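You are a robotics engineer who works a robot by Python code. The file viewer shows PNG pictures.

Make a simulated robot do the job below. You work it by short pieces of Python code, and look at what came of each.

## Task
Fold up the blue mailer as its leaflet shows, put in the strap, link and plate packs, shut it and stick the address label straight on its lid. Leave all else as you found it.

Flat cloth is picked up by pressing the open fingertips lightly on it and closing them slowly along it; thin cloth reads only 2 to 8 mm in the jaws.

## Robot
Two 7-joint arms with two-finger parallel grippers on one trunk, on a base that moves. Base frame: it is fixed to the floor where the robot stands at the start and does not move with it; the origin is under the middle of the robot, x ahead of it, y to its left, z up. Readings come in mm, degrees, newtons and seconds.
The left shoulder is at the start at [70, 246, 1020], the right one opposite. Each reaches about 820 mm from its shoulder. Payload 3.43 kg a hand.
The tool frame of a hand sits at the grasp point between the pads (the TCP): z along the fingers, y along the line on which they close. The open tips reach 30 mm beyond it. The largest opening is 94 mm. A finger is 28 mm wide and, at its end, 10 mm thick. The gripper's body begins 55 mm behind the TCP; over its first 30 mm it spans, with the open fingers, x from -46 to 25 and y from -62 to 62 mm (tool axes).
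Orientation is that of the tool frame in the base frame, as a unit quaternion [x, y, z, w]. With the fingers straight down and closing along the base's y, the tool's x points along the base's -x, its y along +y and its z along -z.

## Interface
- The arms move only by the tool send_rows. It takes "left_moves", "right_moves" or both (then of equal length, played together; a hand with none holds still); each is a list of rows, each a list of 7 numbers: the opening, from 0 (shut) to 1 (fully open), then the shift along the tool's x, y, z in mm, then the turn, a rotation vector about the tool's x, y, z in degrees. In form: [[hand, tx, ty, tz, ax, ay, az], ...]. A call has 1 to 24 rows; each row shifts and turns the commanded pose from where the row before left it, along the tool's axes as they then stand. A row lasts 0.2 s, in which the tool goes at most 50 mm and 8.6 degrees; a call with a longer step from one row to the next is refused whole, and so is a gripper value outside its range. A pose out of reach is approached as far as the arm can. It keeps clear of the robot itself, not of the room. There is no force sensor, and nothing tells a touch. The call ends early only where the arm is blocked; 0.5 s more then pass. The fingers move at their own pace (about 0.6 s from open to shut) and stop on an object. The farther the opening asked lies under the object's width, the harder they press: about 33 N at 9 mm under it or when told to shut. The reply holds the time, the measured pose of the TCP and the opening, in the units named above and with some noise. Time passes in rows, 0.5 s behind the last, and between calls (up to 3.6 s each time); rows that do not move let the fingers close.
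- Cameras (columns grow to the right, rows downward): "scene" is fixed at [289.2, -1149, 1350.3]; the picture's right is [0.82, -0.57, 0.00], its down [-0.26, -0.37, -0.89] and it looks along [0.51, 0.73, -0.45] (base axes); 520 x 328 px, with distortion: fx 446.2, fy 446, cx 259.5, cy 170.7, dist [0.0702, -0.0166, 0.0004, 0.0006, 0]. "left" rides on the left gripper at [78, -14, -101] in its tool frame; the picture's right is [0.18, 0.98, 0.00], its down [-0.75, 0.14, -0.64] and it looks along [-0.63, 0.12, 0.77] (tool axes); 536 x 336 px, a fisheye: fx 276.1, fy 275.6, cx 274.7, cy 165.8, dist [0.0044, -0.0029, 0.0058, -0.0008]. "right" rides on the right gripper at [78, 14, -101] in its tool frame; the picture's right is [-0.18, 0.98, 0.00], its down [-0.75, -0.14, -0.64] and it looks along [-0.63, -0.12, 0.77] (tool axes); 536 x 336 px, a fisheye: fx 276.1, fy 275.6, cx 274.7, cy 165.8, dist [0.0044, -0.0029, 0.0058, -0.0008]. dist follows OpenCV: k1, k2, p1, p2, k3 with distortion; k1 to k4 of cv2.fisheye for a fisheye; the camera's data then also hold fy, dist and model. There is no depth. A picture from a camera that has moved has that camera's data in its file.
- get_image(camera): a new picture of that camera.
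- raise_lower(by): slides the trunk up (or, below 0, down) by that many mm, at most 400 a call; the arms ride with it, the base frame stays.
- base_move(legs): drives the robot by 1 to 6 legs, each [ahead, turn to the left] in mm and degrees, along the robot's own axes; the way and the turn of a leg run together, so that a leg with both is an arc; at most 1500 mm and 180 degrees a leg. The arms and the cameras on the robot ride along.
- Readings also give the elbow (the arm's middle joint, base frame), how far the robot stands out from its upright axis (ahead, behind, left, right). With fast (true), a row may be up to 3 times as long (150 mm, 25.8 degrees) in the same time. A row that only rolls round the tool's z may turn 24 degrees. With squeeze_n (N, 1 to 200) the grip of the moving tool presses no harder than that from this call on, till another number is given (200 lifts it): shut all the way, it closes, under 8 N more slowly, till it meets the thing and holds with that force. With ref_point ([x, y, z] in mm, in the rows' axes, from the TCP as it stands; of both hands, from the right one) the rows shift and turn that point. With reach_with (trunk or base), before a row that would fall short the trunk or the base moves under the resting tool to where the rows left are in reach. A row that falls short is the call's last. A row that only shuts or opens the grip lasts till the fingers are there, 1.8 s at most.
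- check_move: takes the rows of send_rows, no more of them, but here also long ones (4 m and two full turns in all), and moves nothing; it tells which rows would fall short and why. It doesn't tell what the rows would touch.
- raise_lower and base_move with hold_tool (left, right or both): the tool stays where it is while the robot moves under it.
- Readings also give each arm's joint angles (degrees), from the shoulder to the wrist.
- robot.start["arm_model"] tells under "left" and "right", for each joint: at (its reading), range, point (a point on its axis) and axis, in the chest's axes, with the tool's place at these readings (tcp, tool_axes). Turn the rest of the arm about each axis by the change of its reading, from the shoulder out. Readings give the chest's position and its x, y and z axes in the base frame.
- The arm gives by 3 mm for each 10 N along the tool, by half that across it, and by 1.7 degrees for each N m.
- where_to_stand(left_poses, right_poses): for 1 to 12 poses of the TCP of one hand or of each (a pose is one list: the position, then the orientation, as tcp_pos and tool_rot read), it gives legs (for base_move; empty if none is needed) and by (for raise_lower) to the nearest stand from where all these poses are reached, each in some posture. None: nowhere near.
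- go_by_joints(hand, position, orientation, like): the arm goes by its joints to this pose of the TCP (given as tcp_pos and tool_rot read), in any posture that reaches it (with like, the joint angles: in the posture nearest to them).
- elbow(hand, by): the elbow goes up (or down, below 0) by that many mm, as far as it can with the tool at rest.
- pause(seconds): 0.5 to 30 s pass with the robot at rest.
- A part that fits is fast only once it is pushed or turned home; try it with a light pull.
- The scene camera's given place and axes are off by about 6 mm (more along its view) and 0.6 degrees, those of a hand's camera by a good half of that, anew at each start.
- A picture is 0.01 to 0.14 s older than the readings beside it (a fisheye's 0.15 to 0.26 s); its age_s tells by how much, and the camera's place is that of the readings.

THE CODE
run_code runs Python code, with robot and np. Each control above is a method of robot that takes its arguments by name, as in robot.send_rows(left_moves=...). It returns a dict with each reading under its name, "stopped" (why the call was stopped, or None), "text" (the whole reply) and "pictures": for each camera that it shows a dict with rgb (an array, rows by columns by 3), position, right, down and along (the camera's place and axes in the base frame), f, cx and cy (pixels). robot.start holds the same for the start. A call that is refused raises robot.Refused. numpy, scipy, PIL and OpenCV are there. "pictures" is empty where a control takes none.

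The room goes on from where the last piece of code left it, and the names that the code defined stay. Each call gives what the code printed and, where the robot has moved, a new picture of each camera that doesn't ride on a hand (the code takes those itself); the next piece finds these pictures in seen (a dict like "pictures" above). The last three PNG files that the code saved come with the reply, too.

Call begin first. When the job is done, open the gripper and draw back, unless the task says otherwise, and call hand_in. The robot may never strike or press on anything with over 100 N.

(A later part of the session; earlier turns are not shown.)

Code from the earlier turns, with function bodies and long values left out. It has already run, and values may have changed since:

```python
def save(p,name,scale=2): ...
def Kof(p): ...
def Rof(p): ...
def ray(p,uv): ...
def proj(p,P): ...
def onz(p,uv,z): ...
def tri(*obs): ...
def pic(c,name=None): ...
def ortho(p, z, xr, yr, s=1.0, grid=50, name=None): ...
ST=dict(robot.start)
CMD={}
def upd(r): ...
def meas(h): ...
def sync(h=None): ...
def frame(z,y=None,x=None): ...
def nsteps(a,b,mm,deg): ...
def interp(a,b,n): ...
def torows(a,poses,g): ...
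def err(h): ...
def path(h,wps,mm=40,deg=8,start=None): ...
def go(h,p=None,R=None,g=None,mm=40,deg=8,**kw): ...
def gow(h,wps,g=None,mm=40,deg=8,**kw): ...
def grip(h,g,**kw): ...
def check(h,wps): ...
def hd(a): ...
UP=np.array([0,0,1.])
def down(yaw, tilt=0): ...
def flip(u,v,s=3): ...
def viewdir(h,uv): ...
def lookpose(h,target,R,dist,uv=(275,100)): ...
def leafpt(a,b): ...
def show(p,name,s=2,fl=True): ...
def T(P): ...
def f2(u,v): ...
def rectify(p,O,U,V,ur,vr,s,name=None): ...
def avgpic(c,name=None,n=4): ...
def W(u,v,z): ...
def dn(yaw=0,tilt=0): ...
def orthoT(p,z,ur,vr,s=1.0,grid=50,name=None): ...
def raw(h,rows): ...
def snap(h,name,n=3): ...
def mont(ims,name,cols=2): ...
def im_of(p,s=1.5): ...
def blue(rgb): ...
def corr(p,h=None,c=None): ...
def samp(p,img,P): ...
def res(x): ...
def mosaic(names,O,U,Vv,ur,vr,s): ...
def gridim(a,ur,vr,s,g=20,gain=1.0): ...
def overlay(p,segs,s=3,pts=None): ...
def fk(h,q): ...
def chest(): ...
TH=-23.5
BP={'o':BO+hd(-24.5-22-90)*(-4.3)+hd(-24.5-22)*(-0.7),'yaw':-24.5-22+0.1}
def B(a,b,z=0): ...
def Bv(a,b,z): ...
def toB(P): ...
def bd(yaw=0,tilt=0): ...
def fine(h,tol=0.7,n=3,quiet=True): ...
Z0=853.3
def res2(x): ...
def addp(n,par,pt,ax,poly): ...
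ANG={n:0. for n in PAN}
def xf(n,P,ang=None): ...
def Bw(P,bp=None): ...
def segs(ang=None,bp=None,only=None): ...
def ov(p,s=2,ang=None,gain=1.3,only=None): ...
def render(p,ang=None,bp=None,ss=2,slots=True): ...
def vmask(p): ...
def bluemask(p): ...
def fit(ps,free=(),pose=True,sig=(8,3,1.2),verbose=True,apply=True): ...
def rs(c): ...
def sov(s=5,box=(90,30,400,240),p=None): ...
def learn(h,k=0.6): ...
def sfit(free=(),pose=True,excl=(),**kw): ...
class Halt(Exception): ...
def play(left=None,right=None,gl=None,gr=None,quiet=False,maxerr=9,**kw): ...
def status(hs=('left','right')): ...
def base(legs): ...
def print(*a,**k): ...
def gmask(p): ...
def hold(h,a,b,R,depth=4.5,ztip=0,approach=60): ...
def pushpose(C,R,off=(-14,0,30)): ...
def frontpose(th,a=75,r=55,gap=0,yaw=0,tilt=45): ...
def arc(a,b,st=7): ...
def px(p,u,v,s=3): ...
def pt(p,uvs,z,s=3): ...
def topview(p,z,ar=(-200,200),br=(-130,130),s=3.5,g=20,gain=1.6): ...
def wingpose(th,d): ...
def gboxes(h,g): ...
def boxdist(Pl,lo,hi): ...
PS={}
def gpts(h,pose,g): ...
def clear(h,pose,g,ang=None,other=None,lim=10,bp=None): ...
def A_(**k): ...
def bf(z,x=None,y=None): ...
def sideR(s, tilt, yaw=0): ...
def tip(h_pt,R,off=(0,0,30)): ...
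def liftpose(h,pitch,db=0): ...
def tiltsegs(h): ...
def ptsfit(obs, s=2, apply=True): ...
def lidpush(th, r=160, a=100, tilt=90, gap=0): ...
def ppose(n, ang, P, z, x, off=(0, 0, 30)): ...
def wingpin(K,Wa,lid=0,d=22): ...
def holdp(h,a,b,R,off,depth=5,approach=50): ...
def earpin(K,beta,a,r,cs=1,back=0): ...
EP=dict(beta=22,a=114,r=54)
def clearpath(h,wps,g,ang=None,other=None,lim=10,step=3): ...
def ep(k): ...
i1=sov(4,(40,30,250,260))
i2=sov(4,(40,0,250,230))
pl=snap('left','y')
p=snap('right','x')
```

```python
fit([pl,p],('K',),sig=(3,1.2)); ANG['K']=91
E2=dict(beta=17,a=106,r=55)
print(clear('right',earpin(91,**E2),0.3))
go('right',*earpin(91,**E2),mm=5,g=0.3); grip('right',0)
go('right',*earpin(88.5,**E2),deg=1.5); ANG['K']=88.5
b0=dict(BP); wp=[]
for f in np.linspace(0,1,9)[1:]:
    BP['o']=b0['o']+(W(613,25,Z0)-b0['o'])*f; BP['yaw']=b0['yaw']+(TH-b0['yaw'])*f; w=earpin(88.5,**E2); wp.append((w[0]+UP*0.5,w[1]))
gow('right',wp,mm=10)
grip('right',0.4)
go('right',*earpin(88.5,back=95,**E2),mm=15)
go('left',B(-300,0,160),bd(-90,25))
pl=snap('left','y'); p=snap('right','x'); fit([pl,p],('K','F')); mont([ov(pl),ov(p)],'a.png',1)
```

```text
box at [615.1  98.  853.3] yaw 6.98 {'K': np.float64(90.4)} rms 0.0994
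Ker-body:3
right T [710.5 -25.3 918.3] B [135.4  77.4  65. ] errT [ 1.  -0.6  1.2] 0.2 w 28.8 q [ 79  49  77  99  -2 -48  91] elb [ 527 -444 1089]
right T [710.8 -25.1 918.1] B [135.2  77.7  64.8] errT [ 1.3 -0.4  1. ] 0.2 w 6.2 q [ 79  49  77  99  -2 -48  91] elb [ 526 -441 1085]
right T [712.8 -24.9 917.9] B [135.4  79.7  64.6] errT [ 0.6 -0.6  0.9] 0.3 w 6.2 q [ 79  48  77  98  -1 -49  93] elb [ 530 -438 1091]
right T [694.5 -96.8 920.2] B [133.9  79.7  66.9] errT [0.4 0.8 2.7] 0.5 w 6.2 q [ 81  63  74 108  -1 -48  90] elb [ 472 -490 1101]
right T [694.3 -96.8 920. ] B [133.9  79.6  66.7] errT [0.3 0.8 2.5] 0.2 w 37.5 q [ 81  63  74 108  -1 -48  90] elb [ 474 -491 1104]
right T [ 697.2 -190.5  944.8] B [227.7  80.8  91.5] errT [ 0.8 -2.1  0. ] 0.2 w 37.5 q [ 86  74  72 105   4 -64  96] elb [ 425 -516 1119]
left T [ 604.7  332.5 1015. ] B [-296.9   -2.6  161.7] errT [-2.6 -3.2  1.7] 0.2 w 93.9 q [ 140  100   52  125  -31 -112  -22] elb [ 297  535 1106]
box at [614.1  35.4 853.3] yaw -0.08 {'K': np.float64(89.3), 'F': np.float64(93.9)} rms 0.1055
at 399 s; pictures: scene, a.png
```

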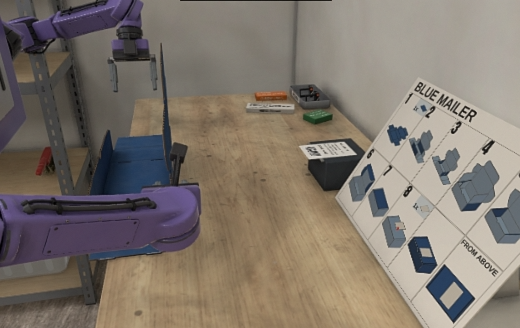

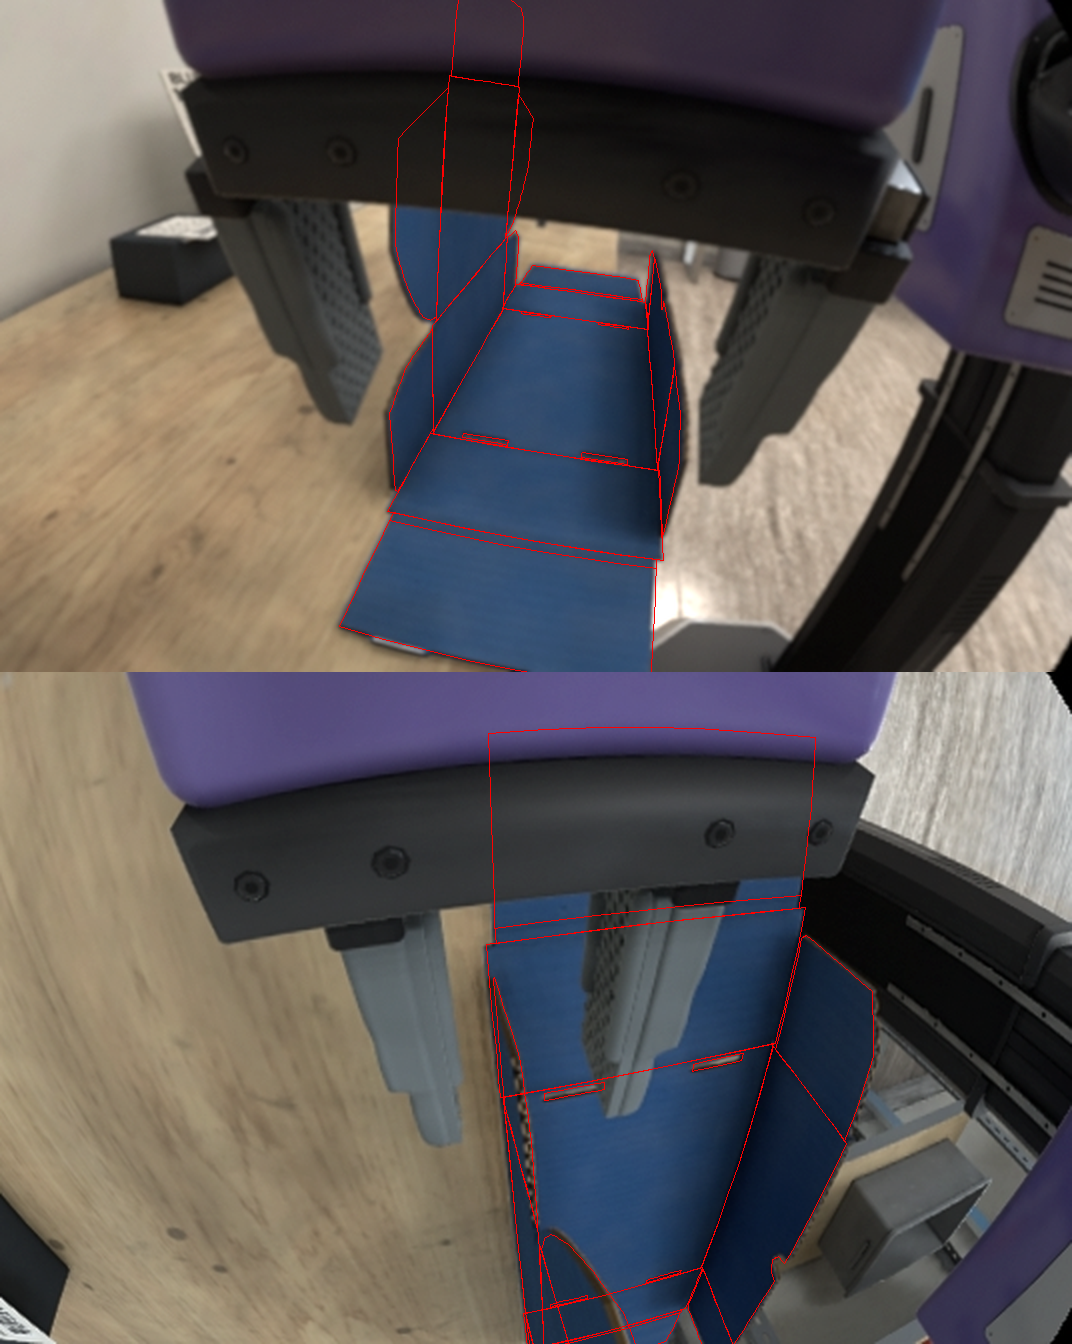

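```python
def rob(): return T(np.r_[ST['robot x, y, heading'][:2],0])
ANG['F']=91
go('left',W(620,215,1050),dn(-20,0)); print(ST['stands out'])
gow('right',[(B(300,90,150),bf((-0.93,-0.1,-0.35),x=(0,-0.3,1))),(B(300,60,190),sideR(1,45)),(W(620,-230,1050),dn(10,0))],g=1)
print(ST['stands out'])
base([[-230,0]]); base([[0,-25],[213,0],[0,25]]); status(); print(ST['stands out'])
```

```text
left T [ 616.   224.  1050.7] B [-188.6    4.9  197.4] errT [-0.2 -1.8  0.7] 0.3 w 93.9 q [ 144   62   52  129  -32 -103   70] elb [ 410  488 1255]
[504.0, 272.0, 564.0, 586.0]
right T [ 624.6 -222.  1049.7] B [257.5   6.3 196.4] errT [ 0.7 -2.8 -0.3] 0.3 w 94.1 q [ 108   68   90  129  -32 -122   94] elb [ 450 -505 1181]
[434.0, 272.0, 565.0, 568.0]
None robot [14.4 -8.6] -0.1
None robot [212.6 -95.4] -0.8
left T [ 585.8  129.3 1051.5] B [-94.3 -26.8 198.2] errT [0. 0. 0.] 0.0 w 93.9 q [ 145   62   52  129  -33 -103   70] elb [ 380  394 1256]
right T [ 591.  -318.7 1048.8] B [353.7 -28.8 195.5] errT [0. 0. 0.] 0.0 w 94.1 q [ 108   68   90  129  -32 -122   94] elb [ 413 -597 1182]
[434.0, 272.0, 565.0, 568.0]
at 417 s; pictures: scene
```

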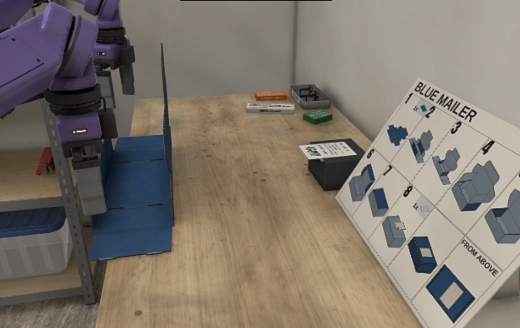

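```python
def contact(h,n,ang,P,R,g=0,gap=0,parts=('tipA','tipB','finA','finB'),side=-1,off=(0,0,30)):
    # tool point 'off' starts at flat point P of panel n and backs off along the panel's normal till the fingers just touch its outer (side=-1) face
    P=np.array(list(P)+[-1.4]); Q=Bw(xf(n,np.array([P,P+[0,0,side]]),ang)); nrm=Q[1]-Q[0]; p0=Q[0]-R.apply(off)
    Pw=Bw(xf(n,PS[n],ang)); Pl=R.inv().apply(Pw-p0); nl=R.inv().apply(nrm); bx=gboxes(h,g)
    f=lambda s:min(boxdist(Pl-nl*s,*bx[k]).min() for k in parts)-1.4-gap
    s=60.
    for i in range(60):
        d=f(s)
        if d<0.05 or s<-30: break
        s-=max(d,0.05)
    return (p0+nrm*s,R)
def backear(h,e,gap=0,r=52,z=26):
    s=1 if h=='right' else -1; n='Ke'+h[0]; f=np.clip((e-60)/77,0,1)
    return contact(h,n,A_(**{n:e}),(s*(117.3+r),76.2+z),sideR(s,45-10*f,25*f),gap=gap)
HLl=(B(-52,0,30),bd(0))
for e in (0,20,45,70,90,115,138):
    w=backear('right',e); print(e,toB(w[0]),clear('right',w,0,A_(Ker=e),(HLl,1)))
pre=backear('right',0,gap=12); pre0=(pre[0]+Bv(70,0,40),pre[1])
print(check('right',[pre0,pre]+[backear('right',e) for e in arc(0,138,15)])['text'])
```

```text
0 [190.5  93.8  47. ] Ker-finA:0
20 [193.5  75.5  47.2] Ker-tipA:0
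45 [186.6  51.1  47.5] Ker-tipA:0
70 [168.3  31.   48.2] Ker-tipA:0
90 [148.7  21.2  49.2] Ker-tipA:0
115 [123.6  18.7  50.3] Ker-tipA:0
138 [104.3  23.3  51.1] Ker-tipA:0
every row is in reach
at 417 s; pictures: scene
```

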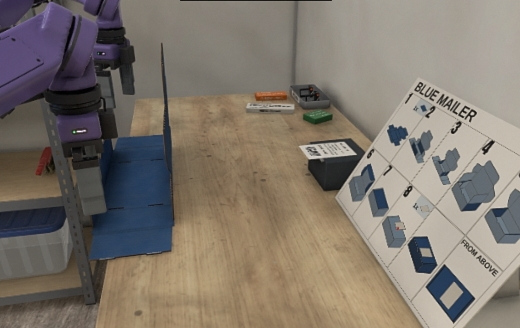

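```python
go('left',B(-30,-10,160),bd(0)); pl=snap('left','y'); fit([pl],sig=(3,1.2),apply=False)
i1=ov(pl)
hold('left',-52,0,bd(0),5.5)
print(T(pre0[0])); clearpath('right',[pre0,pre],0,other=(CMD['left'],1))
gow('right',[pre0],g=0); learn('right'); gow('right',[pre],mm=15); learn('right')
p=snap('right','x'); pl=snap('left','y'); mont([i1,ov(pl),ov(p)],'a.png',2)
```

```text
left T [ 604.7   64.6 1012.4] B [-29.3  -9.  159.1] errT [ 1.  -0.7 -0.9] 0.2 w 93.9 q [138  46  52 125 -38 -86  90] elb [ 437  343 1289]
box at [615.3  37.  853.3] yaw -0.15 {} rms 0.0702
left T [614.5  87.4 881.6] B [-52.    1.2  28.3] errT [1.2 0.  3.8] 0.3 w 93.9 q [122  46  44 124 -64 -70  87] elb [ 472  344 1236]
[ 724.1 -223.4  940.1]
right T [ 723.7 -223.2  938.8] B [260.3 105.4  85.5] errT [-0.4  0.2 -1.3] 0.3 w 0.2 q [ 79  57  94 100 -41 -68  49] elb [ 466 -565 1102]
right T [ 720.3 -153.3  901.1] B [190.4 103.2  47.8] errT [-2.6  0.1  1. ] 0.1 w 0.2 q [ 76  47  91  98 -50 -59  52] elb [ 497 -530 1081]
at 426 s; pictures: scene
```

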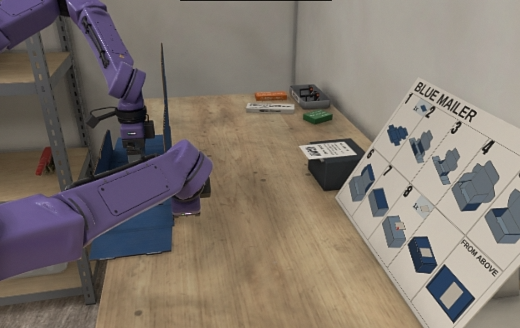

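```python
gow('right',[backear('right',e) for e in arc(0,95,8)],mm=10,deg=4)
ANG['Ker']=95; p=snap('right','x'); i1=ov(p,1.5)
gow('right',[backear('right',e) for e in arc(100,139,6)],mm=10,deg=4)
ANG['Ker']=139; p=snap('right','x'); i2=ov(p,1.5)
gow('right',[backear('right',e) for e in arc(132,60,10)],mm=12,deg=5)
ANG['Ker']=90; p=snap('right','x'); pl=snap('left','y'); mont([i1,i2,ov(p,1.5),ov(pl,1.5)],'a.png',2)
```

```text
right T [ 639.5 -109.6  903.1] B [145.3  23.1  49.8] errT [ 3.2 -2.1  0.3] 0.7 w 0.2 q [ 83  49  81 120 -83 -46  93] elb [ 494 -539 1108]
right T [642.3 -73.1 905.7] B [109.   26.4  52.4] errT [ 2.9 -5.2  1.3] 0.7 w 0.2 q [ 87  38  80 120 -98 -56 129] elb [ 530 -492 1121]
right T [ 658.1 -140.3  902.2] B [176.4  41.2  48.9] errT [2.3 0.9 1.2] 0.2 w 0.2 q [ 79  52  85 113 -59 -50  59] elb [ 481 -550 1096]
at 436 s; pictures: scene, a.png
```

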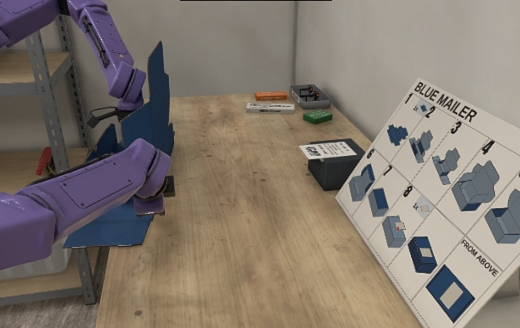

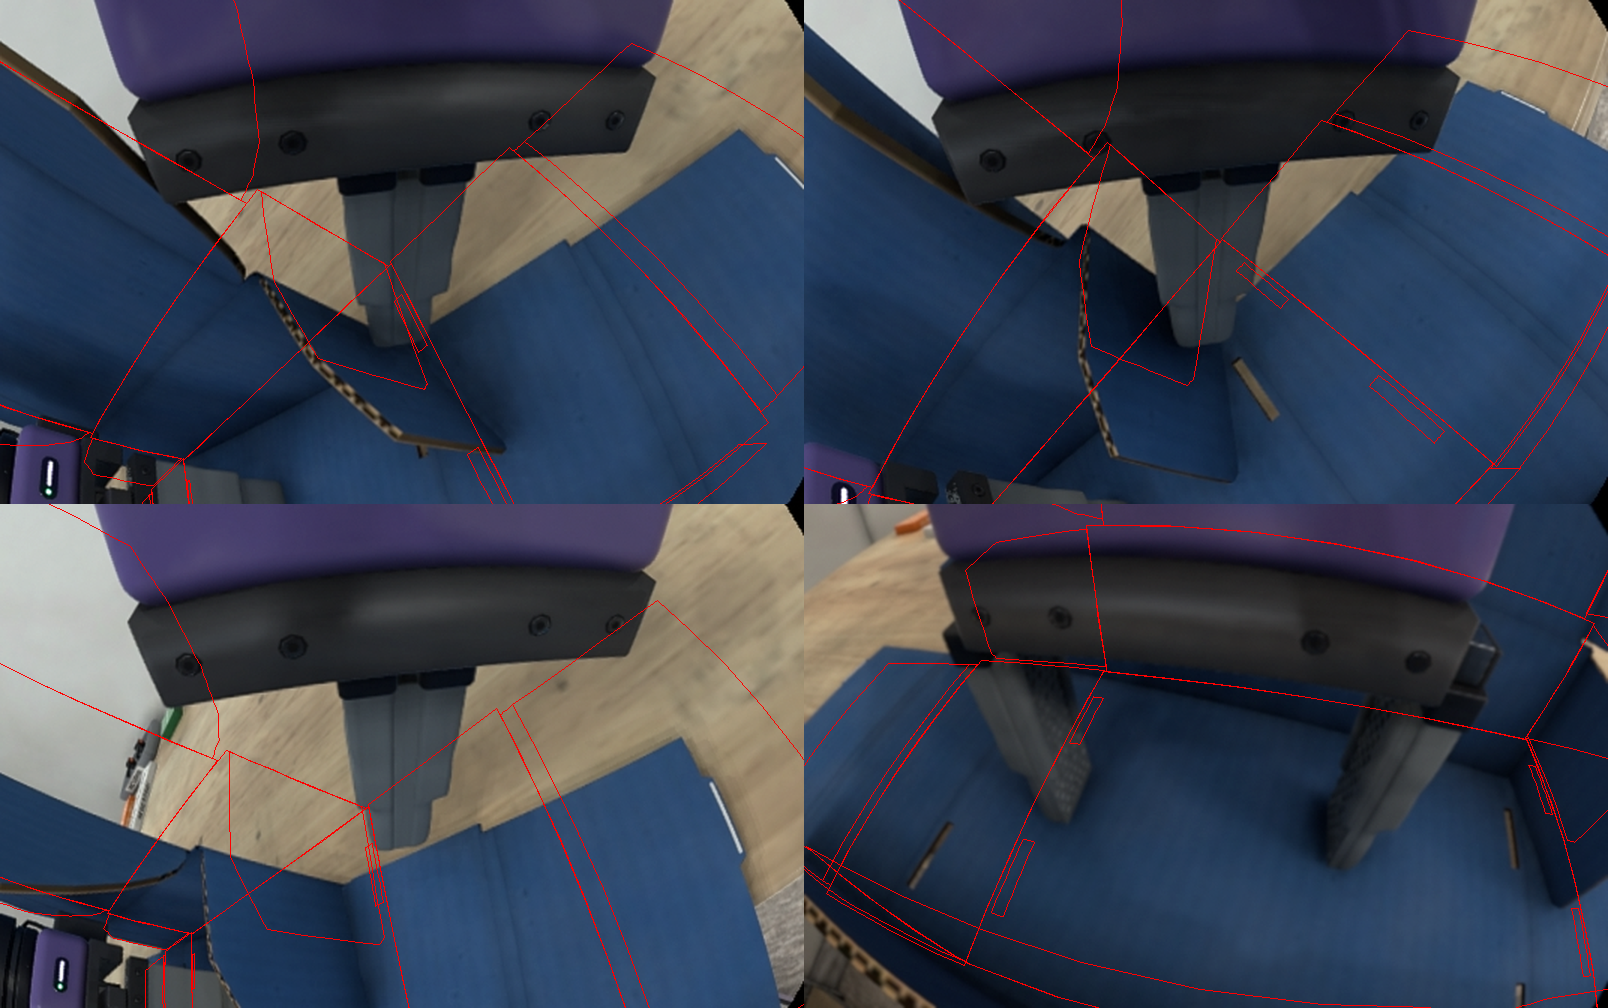

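```python
gow('right',[(CMD['right'][0]+Bv(70,0,50),None),(B(270,-20,170),bd(75,20))],g=0); grip('right',1)
p=snap('right','x'); pl=snap('left','y')
ptsfit([(pl,(947-804,822-504),(-114.5,56,0)),(pl,(911-804,887-504),(-114.5,25,0)),(pl,(1508-804,808-504),(114.5,56,0)),(pl,(1516-804,868-504),(114.5,25,0))],s=1.5)
mont([ov(pl),ov(p)],'a.png',1); status()
```

```text
right T [ 600.4 -233.9 1023.1] B [269.  -18.  169.8] errT [ 2.   1.  -0.2] 0.2 w 0.2 q [ 92  66  99 132 -52 -92  19] elb [ 431 -594 1155]
right T [ 600.6 -234.4 1022.9] B [269.6 -17.9 169.6] errT [ 2.1  0.5 -0.4] 0.4 w 93.9 q [ 92  66  99 132 -51 -92  19] elb [ 430 -591 1153]
box at [557.4  61.7 853.3] yaw 11.75 res [  0.1  -4.   -2.  -11.4   2.6  12.9  -0.6   2.5]
left T [614.2  87.9 882.8] B [-13.   61.2  29.5] errT [1.  0.6 5. ] 0.3 w 94.0 q [121  45  43 124 -64 -70  88] elb [ 472  343 1236]
right T [ 600.7 -234.8 1023.3] B [298.8 -23.3 170. ] errT [2.2 0.  0. ] 0.4 w 93.9 q [ 92  66  99 132 -51 -92  19] elb [ 430 -591 1153]
at 442 s; pictures: scene, a.png
```

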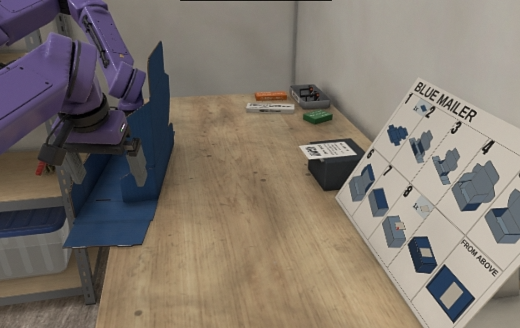

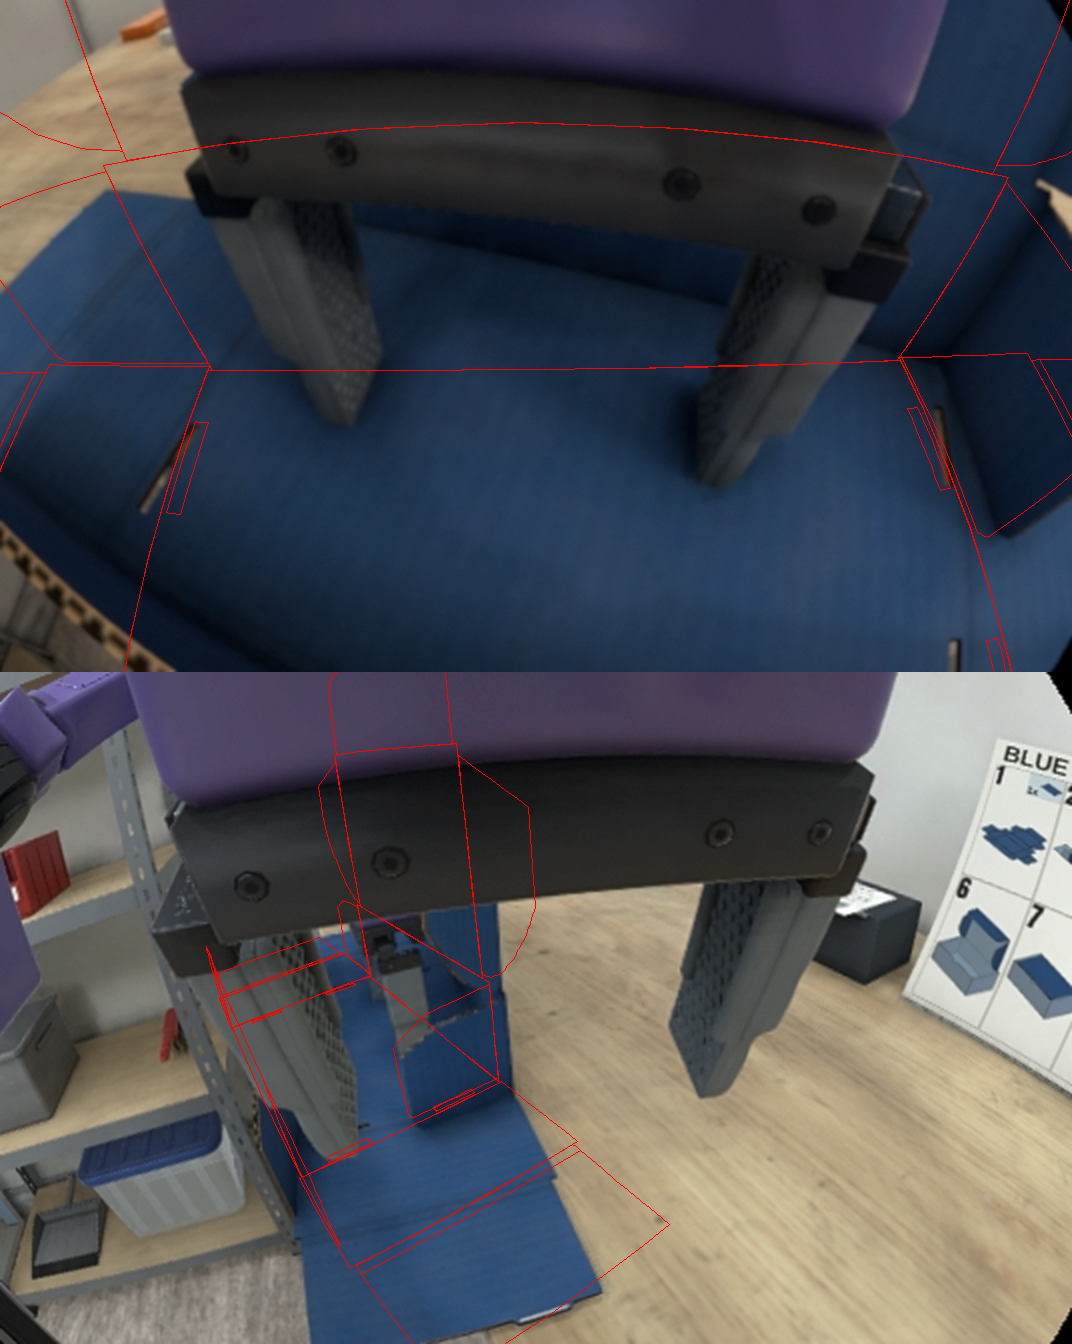

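```python
ptsfit([(pl,(193,424),(-114.5,-25,0)),(pl,(142,511),(-114.5,-56,0)),(pl,(937,407),(114.5,56,0)),(pl,(949,487),(114.5,25,0)),(pl,(954,640),(114.5,-25,0))],s=2)
print(pt(pl,[(1005,535)],2,2),pt(p,[(428,1128-672)],2,2))
ANG['Ker']=75
mont([ov(pl),ov(p)],'a.png',1); status()
```

```text
box at [596.6  70.9 853.3] yaw -7.51 res [-0.9 -0.7  0.8  0.4 -0.1  0.2  0.6  0.3 -0.4 -0.2]
[[136.7  10.1   2. ]] [[133.1  15.5   2. ]]
left T [614.2  87.9 882.8] B [-18.9  15.6  29.5] errT [1.  0.6 5. ] 0.3 w 94.0 q [121  45  43 124 -64 -70  88] elb [ 472  343 1236]
right T [ 600.7 -234.8 1023.3] B [303.4  38.7 170. ] errT [2.2 0.  0. ] 0.4 w 93.9 q [ 92  66  99 132 -51 -92  19] elb [ 430 -591 1153]
at 442 s; pictures: a.png
```

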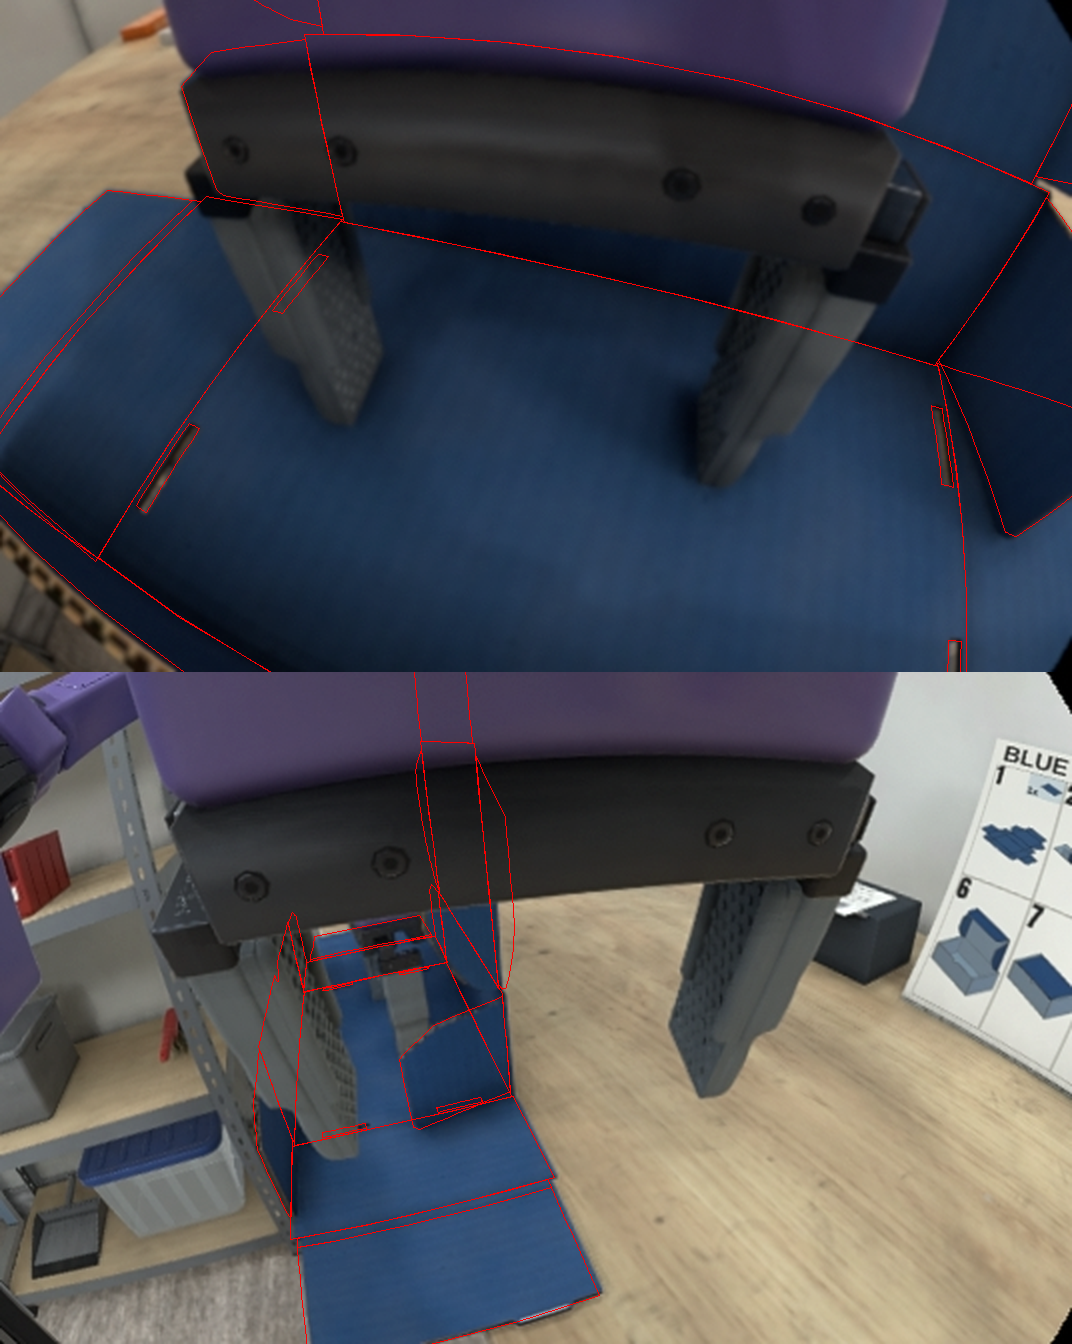

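```python
go('left',CMD['left'][0]+UP*30,mm=10); go('left',B(-10,0,135),bd(0))
gow('left',[(B(-5,-105,135),bd(0))]); learn('left')
go('left',B(-5,-103,34),mm=15); learn('left')
b0=dict(BP); wp=[(B(-5,-92,34),bd(0))]
for f in np.linspace(0,1,9)[1:]:
    BP['o']=b0['o']+(W(662,60,Z0)-b0['o'])*f; BP['yaw']=b0['yaw']+(TH-b0['yaw'])*min(1,f*1.6); wp.append((B(-5,-92,34),bd(0)))
gow('left',wp,mm=6)
go('left',B(-5,-108,36),mm=8); go('left',B(-5,-105,140)); go('left',B(-10,-15,165))
go('right',B(290,0,180),bd(80,30))
p=snap('right','x'); pl=snap('left','y'); fit([p,pl],('Wr','K')); mont([ov(pl),ov(p)],'a.png',1)
```

```text
left T [614.5  89.6 907.9] B [-20.6  15.7  54.6] errT [1.2 2.2 0.1] 0.1 w 94.1 q [126  46  44 125 -60 -72  86] elb [ 463  351 1250]
left T [597.   82.3 986.7] B [-11.3  -0.9 133.4] errT [-0.7  1.4 -1.6] 0.1 w 94.1 q [136  50  49 129 -45 -84  82] elb [ 434  359 1277]
Traceback (most recent call last):
  File "code88", line 3, in <module>
    gow('left',[(B(-5,-105,135),bd(0))]); learn('left')
    ~~~^^^^^^^^^^^^^^^^^^^^^^^^^^^^^^^^^
  File "code4", line 60, in gow
    return play(**{h:path(h,wps,mm,deg),'g'+h[0]:g},**kw)
  File "code38", line 17, in play
    if not t.startswith('every'): raise Halt(t)
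                                  ^^^^^^^^^^^^^
Halt: left hand would fall short: row 3 (row 3: joint 4 at its end (1 is at the shoulder); short by 30.0 mm and 0.0 degrees; the last pose is in reach with the trunk moved by -100.0 mm; with reach_with the robot looks for a place from which the rows are in reach)
at 444 s; pictures: scene
```

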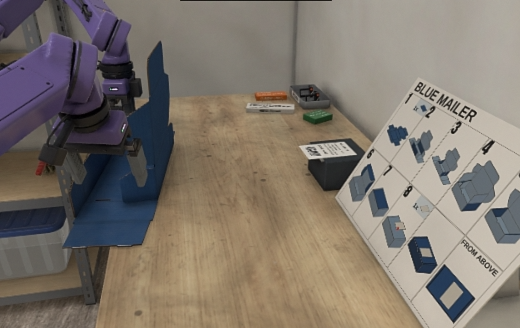

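```python
go('left',B(-10,0,150)); go('right',B(330,30,190))
base([[-70,0]])
gow('left',[(B(-5,-105,150),bd(0))]); learn('left')
go('left',B(-5,-103,34),mm=15); learn('left')
b0=dict(BP); wp=[(B(-5,-92,34),bd(0))]
for f in np.linspace(0,1,9)[1:]:
    BP['o']=b0['o']+(W(662,60,Z0)-b0['o'])*f; BP['yaw']=b0['yaw']+(TH-b0['yaw'])*min(1,f*1.6); wp.append((B(-5,-92,34),bd(0)))
gow('left',wp,mm=6)
go('left',B(-5,-108,36),mm=8); go('left',B(-5,-105,140)); go('left',B(-10,-15,165))
go('right',B(290,0,180),bd(80,30))
p=snap('right','x'); pl=snap('left','y'); fit([p,pl],('Wr','K')); mont([ov(pl),ov(p)],'a.png',1)
```

```text
left T [ 595.7   82.  1002. ] B [-10.9  -2.1 148.7] errT [-2.   1.2 -1.3] 0.2 w 94.1 q [138  50  49 128 -42 -86  82] elb [ 426  361 1284]
right T [ 590.7 -259.7 1042.7] B [329.2  31.6 189.4] errT [ 1.7  0.6 -0.6] 0.4 w 93.9 q [ 95  72 100 134 -45 -96  17] elb [ 404 -603 1159]
None robot [139.9 -94.1] -0.4
left T [ 493.9   88.2 1003.9] B [  -5.5 -104.   150.6] errT [1.1 0.4 0.6] 0.4 w 94.1 q [142  54  47 135 -42 -86  85] elb [ 337  371 1283]
left T [496.8  86.9 887.8] B [  -4.6 -101.    34.5] errT [ 2.  -0.6  0.5] 0.2 w 94.1 q [125  50  42 134 -68 -71  87] elb [ 387  359 1240]
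left T [569.3  74.3 885.8] B [ -4.3 -91.5  32.5] errT [ 0.5 -0.7 -1.5] 0.1 w 94.1 q [120  40  45 118 -60 -70  86] elb [ 421  322 1244]
left T [551.8  73.5 888.9] B [  -3.8 -109.    35.6] errT [-1.  -1.2 -0.4] 0.1 w 94.1 q [121  42  45 122 -61 -70  88] elb [ 414  332 1244]
left T [556.8  76.4 994.1] B [  -6.6 -104.   140.8] errT [1.  1.7 0.8] 0.2 w 94.1 q [135  45  49 122 -42 -84  86] elb [ 377  342 1284]
left T [ 646.3   80.8 1018.9] B [ -9.5 -14.4 165.6] errT [ 0.6 -0.5  0.6] 0.3 w 94.1 q [128  37  53 100 -36 -90  76] elb [ 413  308 1280]
right T [ 670.6 -217.4 1032.2] B [289.    4.7 178.9] errT [ 4.7  1.  -1.1] 0.5 w 93.9 q [ 90  51  99 100 -47 -87  -7] elb [ 422 -546 1150]
box at [661.   68.6 853.3] yaw 0.28 {'Wr': np.float64(48.3), 'K': np.float64(90.9)} rms 0.1011
at 459 s; pictures: scene, a.png
```

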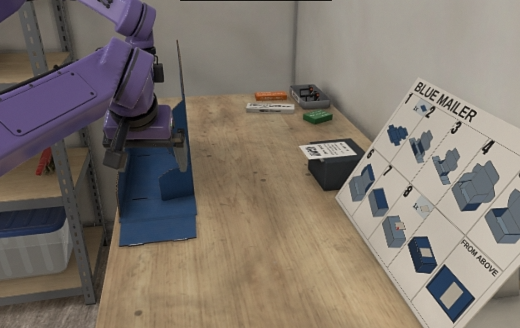

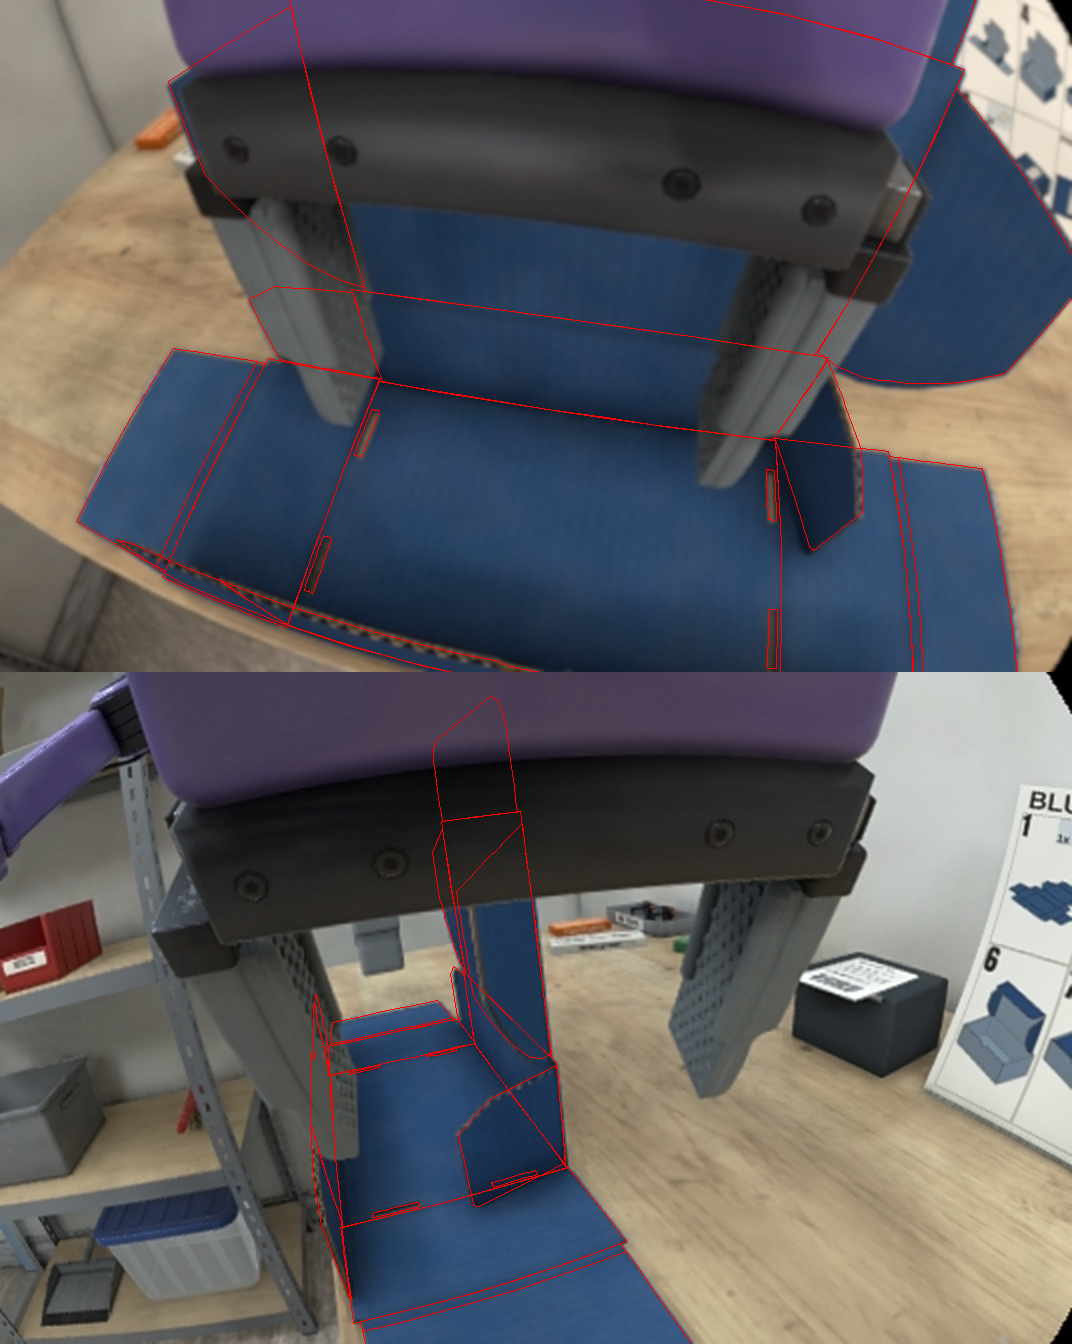

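```python
ANG.update(Wr=44,K=90,lid=0)
def wpin(h,ang,d=24,b=240,back=0,cs=1):
    s=1 if h=='right' else -1
    return ppose('W'+h[0],ang,(s*(109.5+d+back),b,-1.4),(-s,0,0),(0,cs,0))
HLl=(B(-25,5,30),bd(0))
for cs in(1,-1):
    wp=[wpin('right',A_(),back=70,cs=cs),wpin('right',A_(),cs=cs)]+[wpin('right',A_(Wr=w,lid=l),cs=cs) for w,l in((20,-3),(0,-6),(-15,-9))]
    print(cs,check('right',wp)['text'])
    print(clear('right',wp[0],.3,A_(),(HLl,1)),'|',clear('right',wp[1],.3,A_(),(HLl,1)),'|',clear('right',wp[-1],.07,A_(Wr=-15,lid=-9),(HLl,1)))
```

```text
1 every row is in reach
 |  | Wr-finA:2
-1 every row is in reach
 |  | Wr-finB:2
at 459 s; pictures: scene
```

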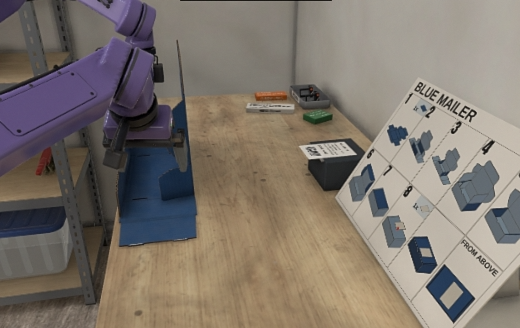

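```python
hold('left',-25,5,bd(0),8.5)
cs=-1
wp=[wpin('right',A_(),back=70,cs=cs),wpin('right',A_(),cs=cs)]+[wpin('right',A_(Wr=w,lid=l,K=k),cs=cs) for w,l,k in((30,-2,89.5),(15,-4,89),(0,-6,89),(-14,-8,89))]
clearpath('right',wp[:1],0.5,other=(CMD['left'],1))
gow('right',wp[:1],g=0.4); learn('right'); gow('right',wp[1:2],mm=12); grip('right',0)
gow('right',wp[2:],mm=10,deg=4)
go('right',*wpin('right',A_(Wr=-6,lid=-8,K=89),cs=cs),deg=4)
grip('right',0.5)
go('right',*wpin('right',A_(Wr=-6,lid=-8,K=89),cs=cs,back=90),mm=15)
ANG.update(Wr=-3,lid=-7,K=89)
go('right',B(320,70,170),bd(85,40),g=1)
p=snap('right','x'); pl=snap('left','y'); fit([p],('Wr','K','lid'),pose=False); mont([ov(pl),ov(p)],'a.png',1)
```

```text
STOPPED None
left T [665.5  94.7 884.1] B [-26.1   5.2  30.8] errT [0.1 1.1 9.3] 0.5 w 93.4 q [113  36  50  95 -52 -74  71] elb [ 447  305 1215]
Traceback (most recent call last):
  File "code91", line 2, in <module>
    hold('left',-25,5,bd(0),8.5)
    ~~~~^^^^^^^^^^^^^^^^^^^^^^^^
  File "code44", line 8, in hold
    go(h,B(a,b,ztip+30-depth),mm=5)
    ~~^^^^^^^^^^^^^^^^^^^^^^^^^^^^^
  File "code4", line 58, in go
    return play(**{h:path(h,[(p,R)],mm,deg),'g'+h[0]:g},**kw)
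  File "code38", line 23, in play
    print('STOPPED',r['stopped']); status(hs); raise Halt('stopped or far off')
                                               ^^^^^^^^^^^^^^^^^^^^^^^^^^^^^^^^
Halt: stopped or far off
at 463 s; pictures: scene
```

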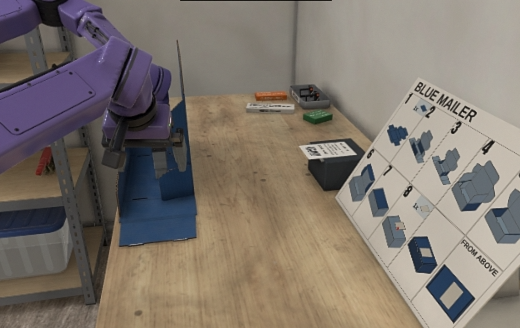

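```python
def hold(h,a,b,R,depth=8,ztip=0,approach=60):
    go(h,B(a,b,ztip+30+approach),R,quiet=True); learn(h)
    go(h,B(a,b,ztip+36),mm=15,quiet=True); learn(h)
    go(h,B(a,b,ztip+30-depth),mm=5,maxerr=14)
cs=-1
wp=[wpin('right',A_(),back=70,cs=cs),wpin('right',A_(),cs=cs)]+[wpin('right',A_(Wr=w,lid=l,K=k),cs=cs) for w,l,k in((30,-2,89.5),(15,-4,89),(0,-6,89),(-14,-8,89))]
clearpath('right',wp[:1],0.5,other=(CMD['left'],1))
gow('right',wp[:1],g=0.4); learn('right'); gow('right',wp[1:2],mm=12); grip('right',0)
gow('right',wp[2:],mm=10,deg=4)
go('right',*wpin('right',A_(Wr=-6,lid=-8,K=89),cs=cs),deg=4)
grip('right',0.5)
go('right',*wpin('right',A_(Wr=-6,lid=-8,K=89),cs=cs,back=90),mm=15)
ANG.update(Wr=-3,lid=-7,K=89)
go('right',B(320,70,170),bd(85,40),g=1)
p=snap('right','x'); pl=snap('left','y'); fit([p],('Wr','K','lid'),pose=False); mont([ov(pl),ov(p)],'a.png',1)
```

```text
right T [ 657.7 -131.3 1017.3] B [199.7  -7.8 164. ] errT [ 1.2 -0.   0.2] 0.1 w 37.7 q [  28   47  133  124 -162  -19   44] elb [ 336 -536  959]
right T [ 708.2  -81.3 1013.1] B [150.9  43.9 159.8] errT [ 4.2 -1.5 -4. ] 0.2 w 37.7 q [  37   34  128  111 -157  -20   37] elb [ 381 -481  947]
right T [ 707.1  -80.  1014.4] B [149.5  42.8 161.1] errT [ 3.2 -0.1 -2.7] 0.3 w 6.5 q [  37   34  128  111 -157  -20   37] elb [ 381 -480  946]
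right T [ 770.1  -93.  1011.1] B [164.  105.5 157.8] errT [ 0.5 -2.4 -2.7] 0.3 w 6.5 q [  84   -1   34   14 -165  117   42] elb [ 498 -314 1081]
right T [ 764.3  -93.3 1012.5] B [164.1  99.7 159.2] errT [ 1.9 -1.  -2.4] 0.5 w 6.5 q [  98   10   35   48 -152   94   39] elb [ 501 -372 1158]
right T [ 763.8  -93.5 1013.5] B [164.3  99.2 160.2] errT [ 1.5 -1.2 -1.4] 0.2 w 46.2 q [  98   10   35   48 -152   94   40] elb [ 502 -370 1161]
right T [ 776.9 -182.4 1011.4] B [253.4 110.3 158.1] errT [ 3.2 -0.8 -2.1] 0.2 w 46.2 q [  99    9   14   42 -148  115   30] elb [ 501 -379 1161]
right T [ 740.4 -251.5 1022.3] B [321.8  72.3 169. ] errT [ 2.3 -1.7 -1. ] 0.3 w 94.0 q [ 134   -6  -12   79 -146   84   38] elb [ 441 -314 1321]
box at [661.   68.6 853.3] yaw 0.28 {'Wr': np.float64(3.4), 'K': np.float64(86.6), 'lid': np.float64(0.1)} rms 0.1276
at 479 s; pictures: scene, a.png
```

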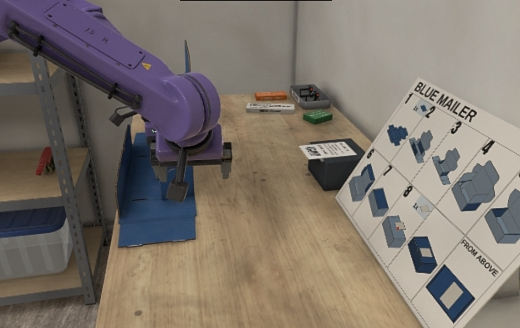

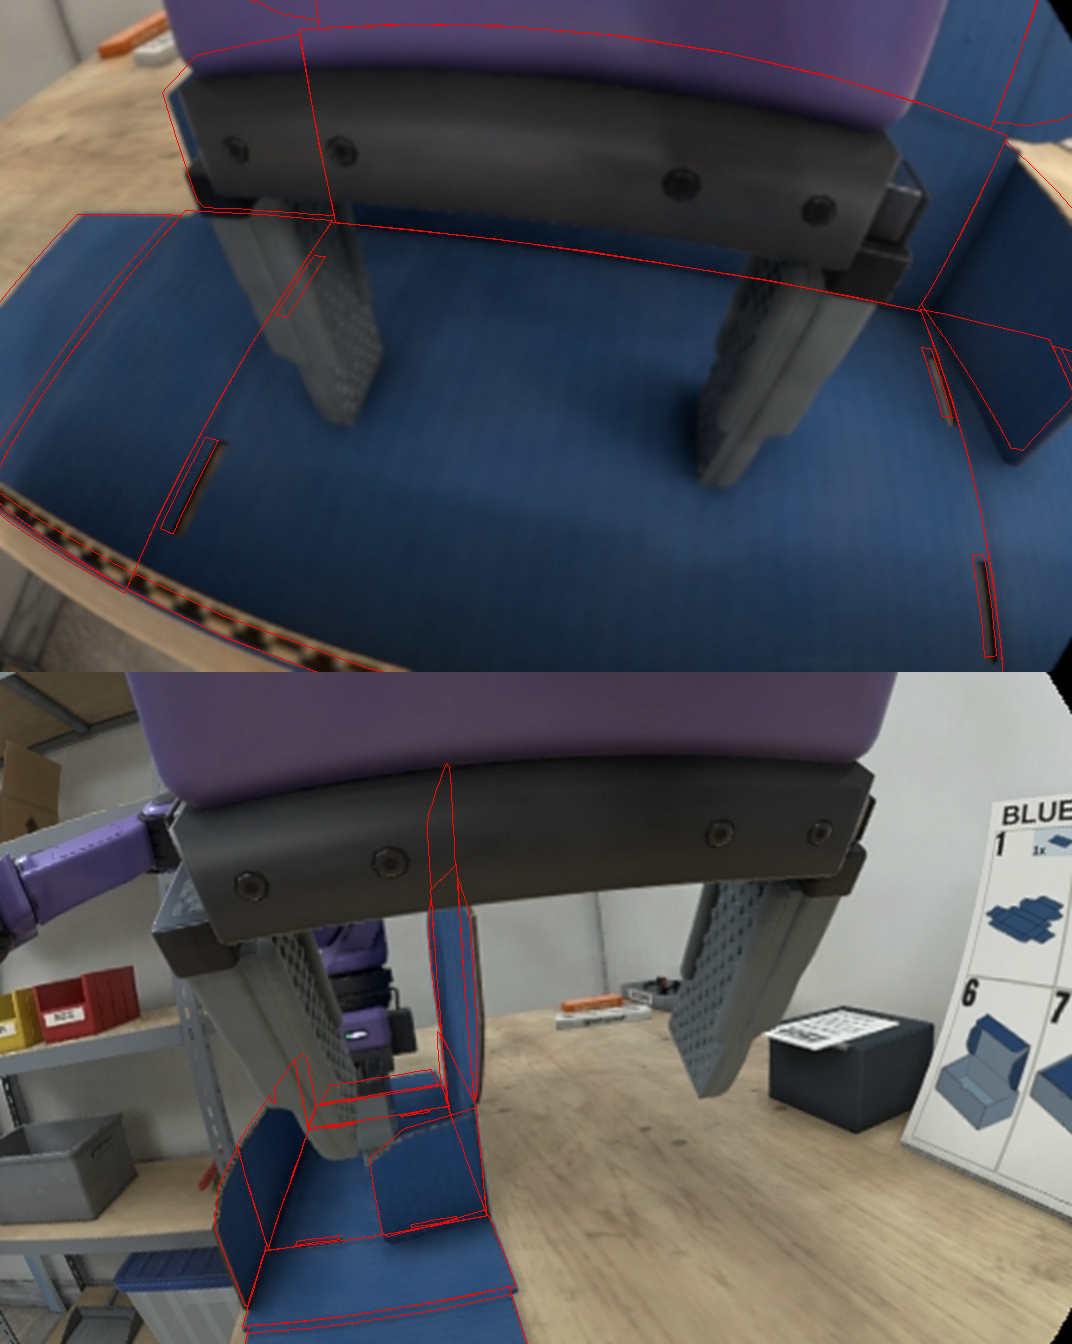

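```python
def joints(h,p,R,like):
    r=robot.go_by_joints(hand=h,position=list(map(float,p)),orientation=list(map(float,R.as_quat())),like=list(map(float,like))); upd(r); sync(h)
    if r['stopped']: print('STOPPED',r['text'])
    status([h])
go('right',W(640,-420,1120),dn(40,15))
joints('right',W(630,-420,1120),dn(40,15),[105,60,85,100,-35,-110,40])
pl=snap('left','y'); ptsfit([(pl,(222,442),(-114.5,-25,0)),(pl,(176,533),(-114.5,-56,0)),(pl,(931,349),(114.5,56,0)),(pl,(952,425),(114.5,25,0)),(pl,(984,559),(114.5,-25,0)),(pl,(995,659),(114.5,-56,0))],s=2)
ANG.update(K=88.5,lid=-2.5,Wr=2)
for e in (70,90,115,138):
    w=backear('right',e); print(e,toB(w[0]),clear('right',w,0,A_(Ker=e),(CMD['left'],1),lim=15))
```

```text
right T [ 649.1 -408.5 1118.1] B [476.7 -22.5 264.8] errT [ 1.8  0.2 -1.9] 0.4 w 94.0 q [ 157  -19  -32  102 -157   80   74] elb [ 344 -262 1389]
right T [ 637.7 -409.3 1119.7] B [477.2 -33.9 266.4] errT [0. 0. 0.] 0.0 w 94.0 q [ 115   71   87  104  -38 -113   32] elb [ 327 -604 1195]
box at [660.5  66.1 853.3] yaw -0.02 res [ 0.6  1.4 -0.1  1.2 -1.2  0.1  1.1 -2.2 -0.  -0.1 -0.4 -0.5]
70 [168.4  31.5  48.8] Ker-tipA:0
90 [148.9  21.6  50. ] Ker-tipA:0
115 [123.3  19.2  51. ] Ker-tipA:0
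138 [104.2  23.8  51.8] Ker-tipA:0
at 486 s; pictures: scene
```

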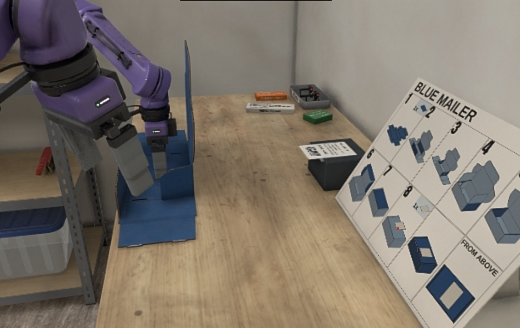

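```python
def be(h,e,gap=0): return backear(h,e,gap,r=50+12*np.clip((e-100)/38,0,1))
pre=be('right',62); pre0=(pre[0]+Bv(70,0,60),pre[1])
clearpath('right',[pre0,pre],0,other=(CMD['left'],1))
gow('right',[pre0],g=0); learn('right'); gow('right',[pre],mm=15); learn('right')
gow('right',[be('right',e) for e in arc(68,115,8)],mm=10,deg=4)
ANG['Ker']=115; p=snap('right','x'); pl=snap('left','y'); mont([ov(p),ov(pl)],'a.png',1)
```

```text
right T [ 705.2 -179.4  961.8] B [246.2  40.5 108.5] errT [ 1.  -1.1  0.2] 0.2 w 0.1 q [ 88  44  84  86 -35 -66  47] elb [ 444 -518 1136]
right T [ 703.7 -110.   899.9] B [176.8  40.2  46.6] errT [ 0.7 -1.7 -1.7] 0.3 w 0.1 q [ 82  33  82  81 -41 -55  45] elb [ 472 -473 1107]
right T [680.5 -56.  903.5] B [122.3  17.9  50.2] errT [ 1.1 -0.3 -0.9] 0.3 w 0.1 q [ 99  25  65  92 -63 -36  84] elb [ 484 -436 1174]
at 492 s; pictures: scene, a.png
```

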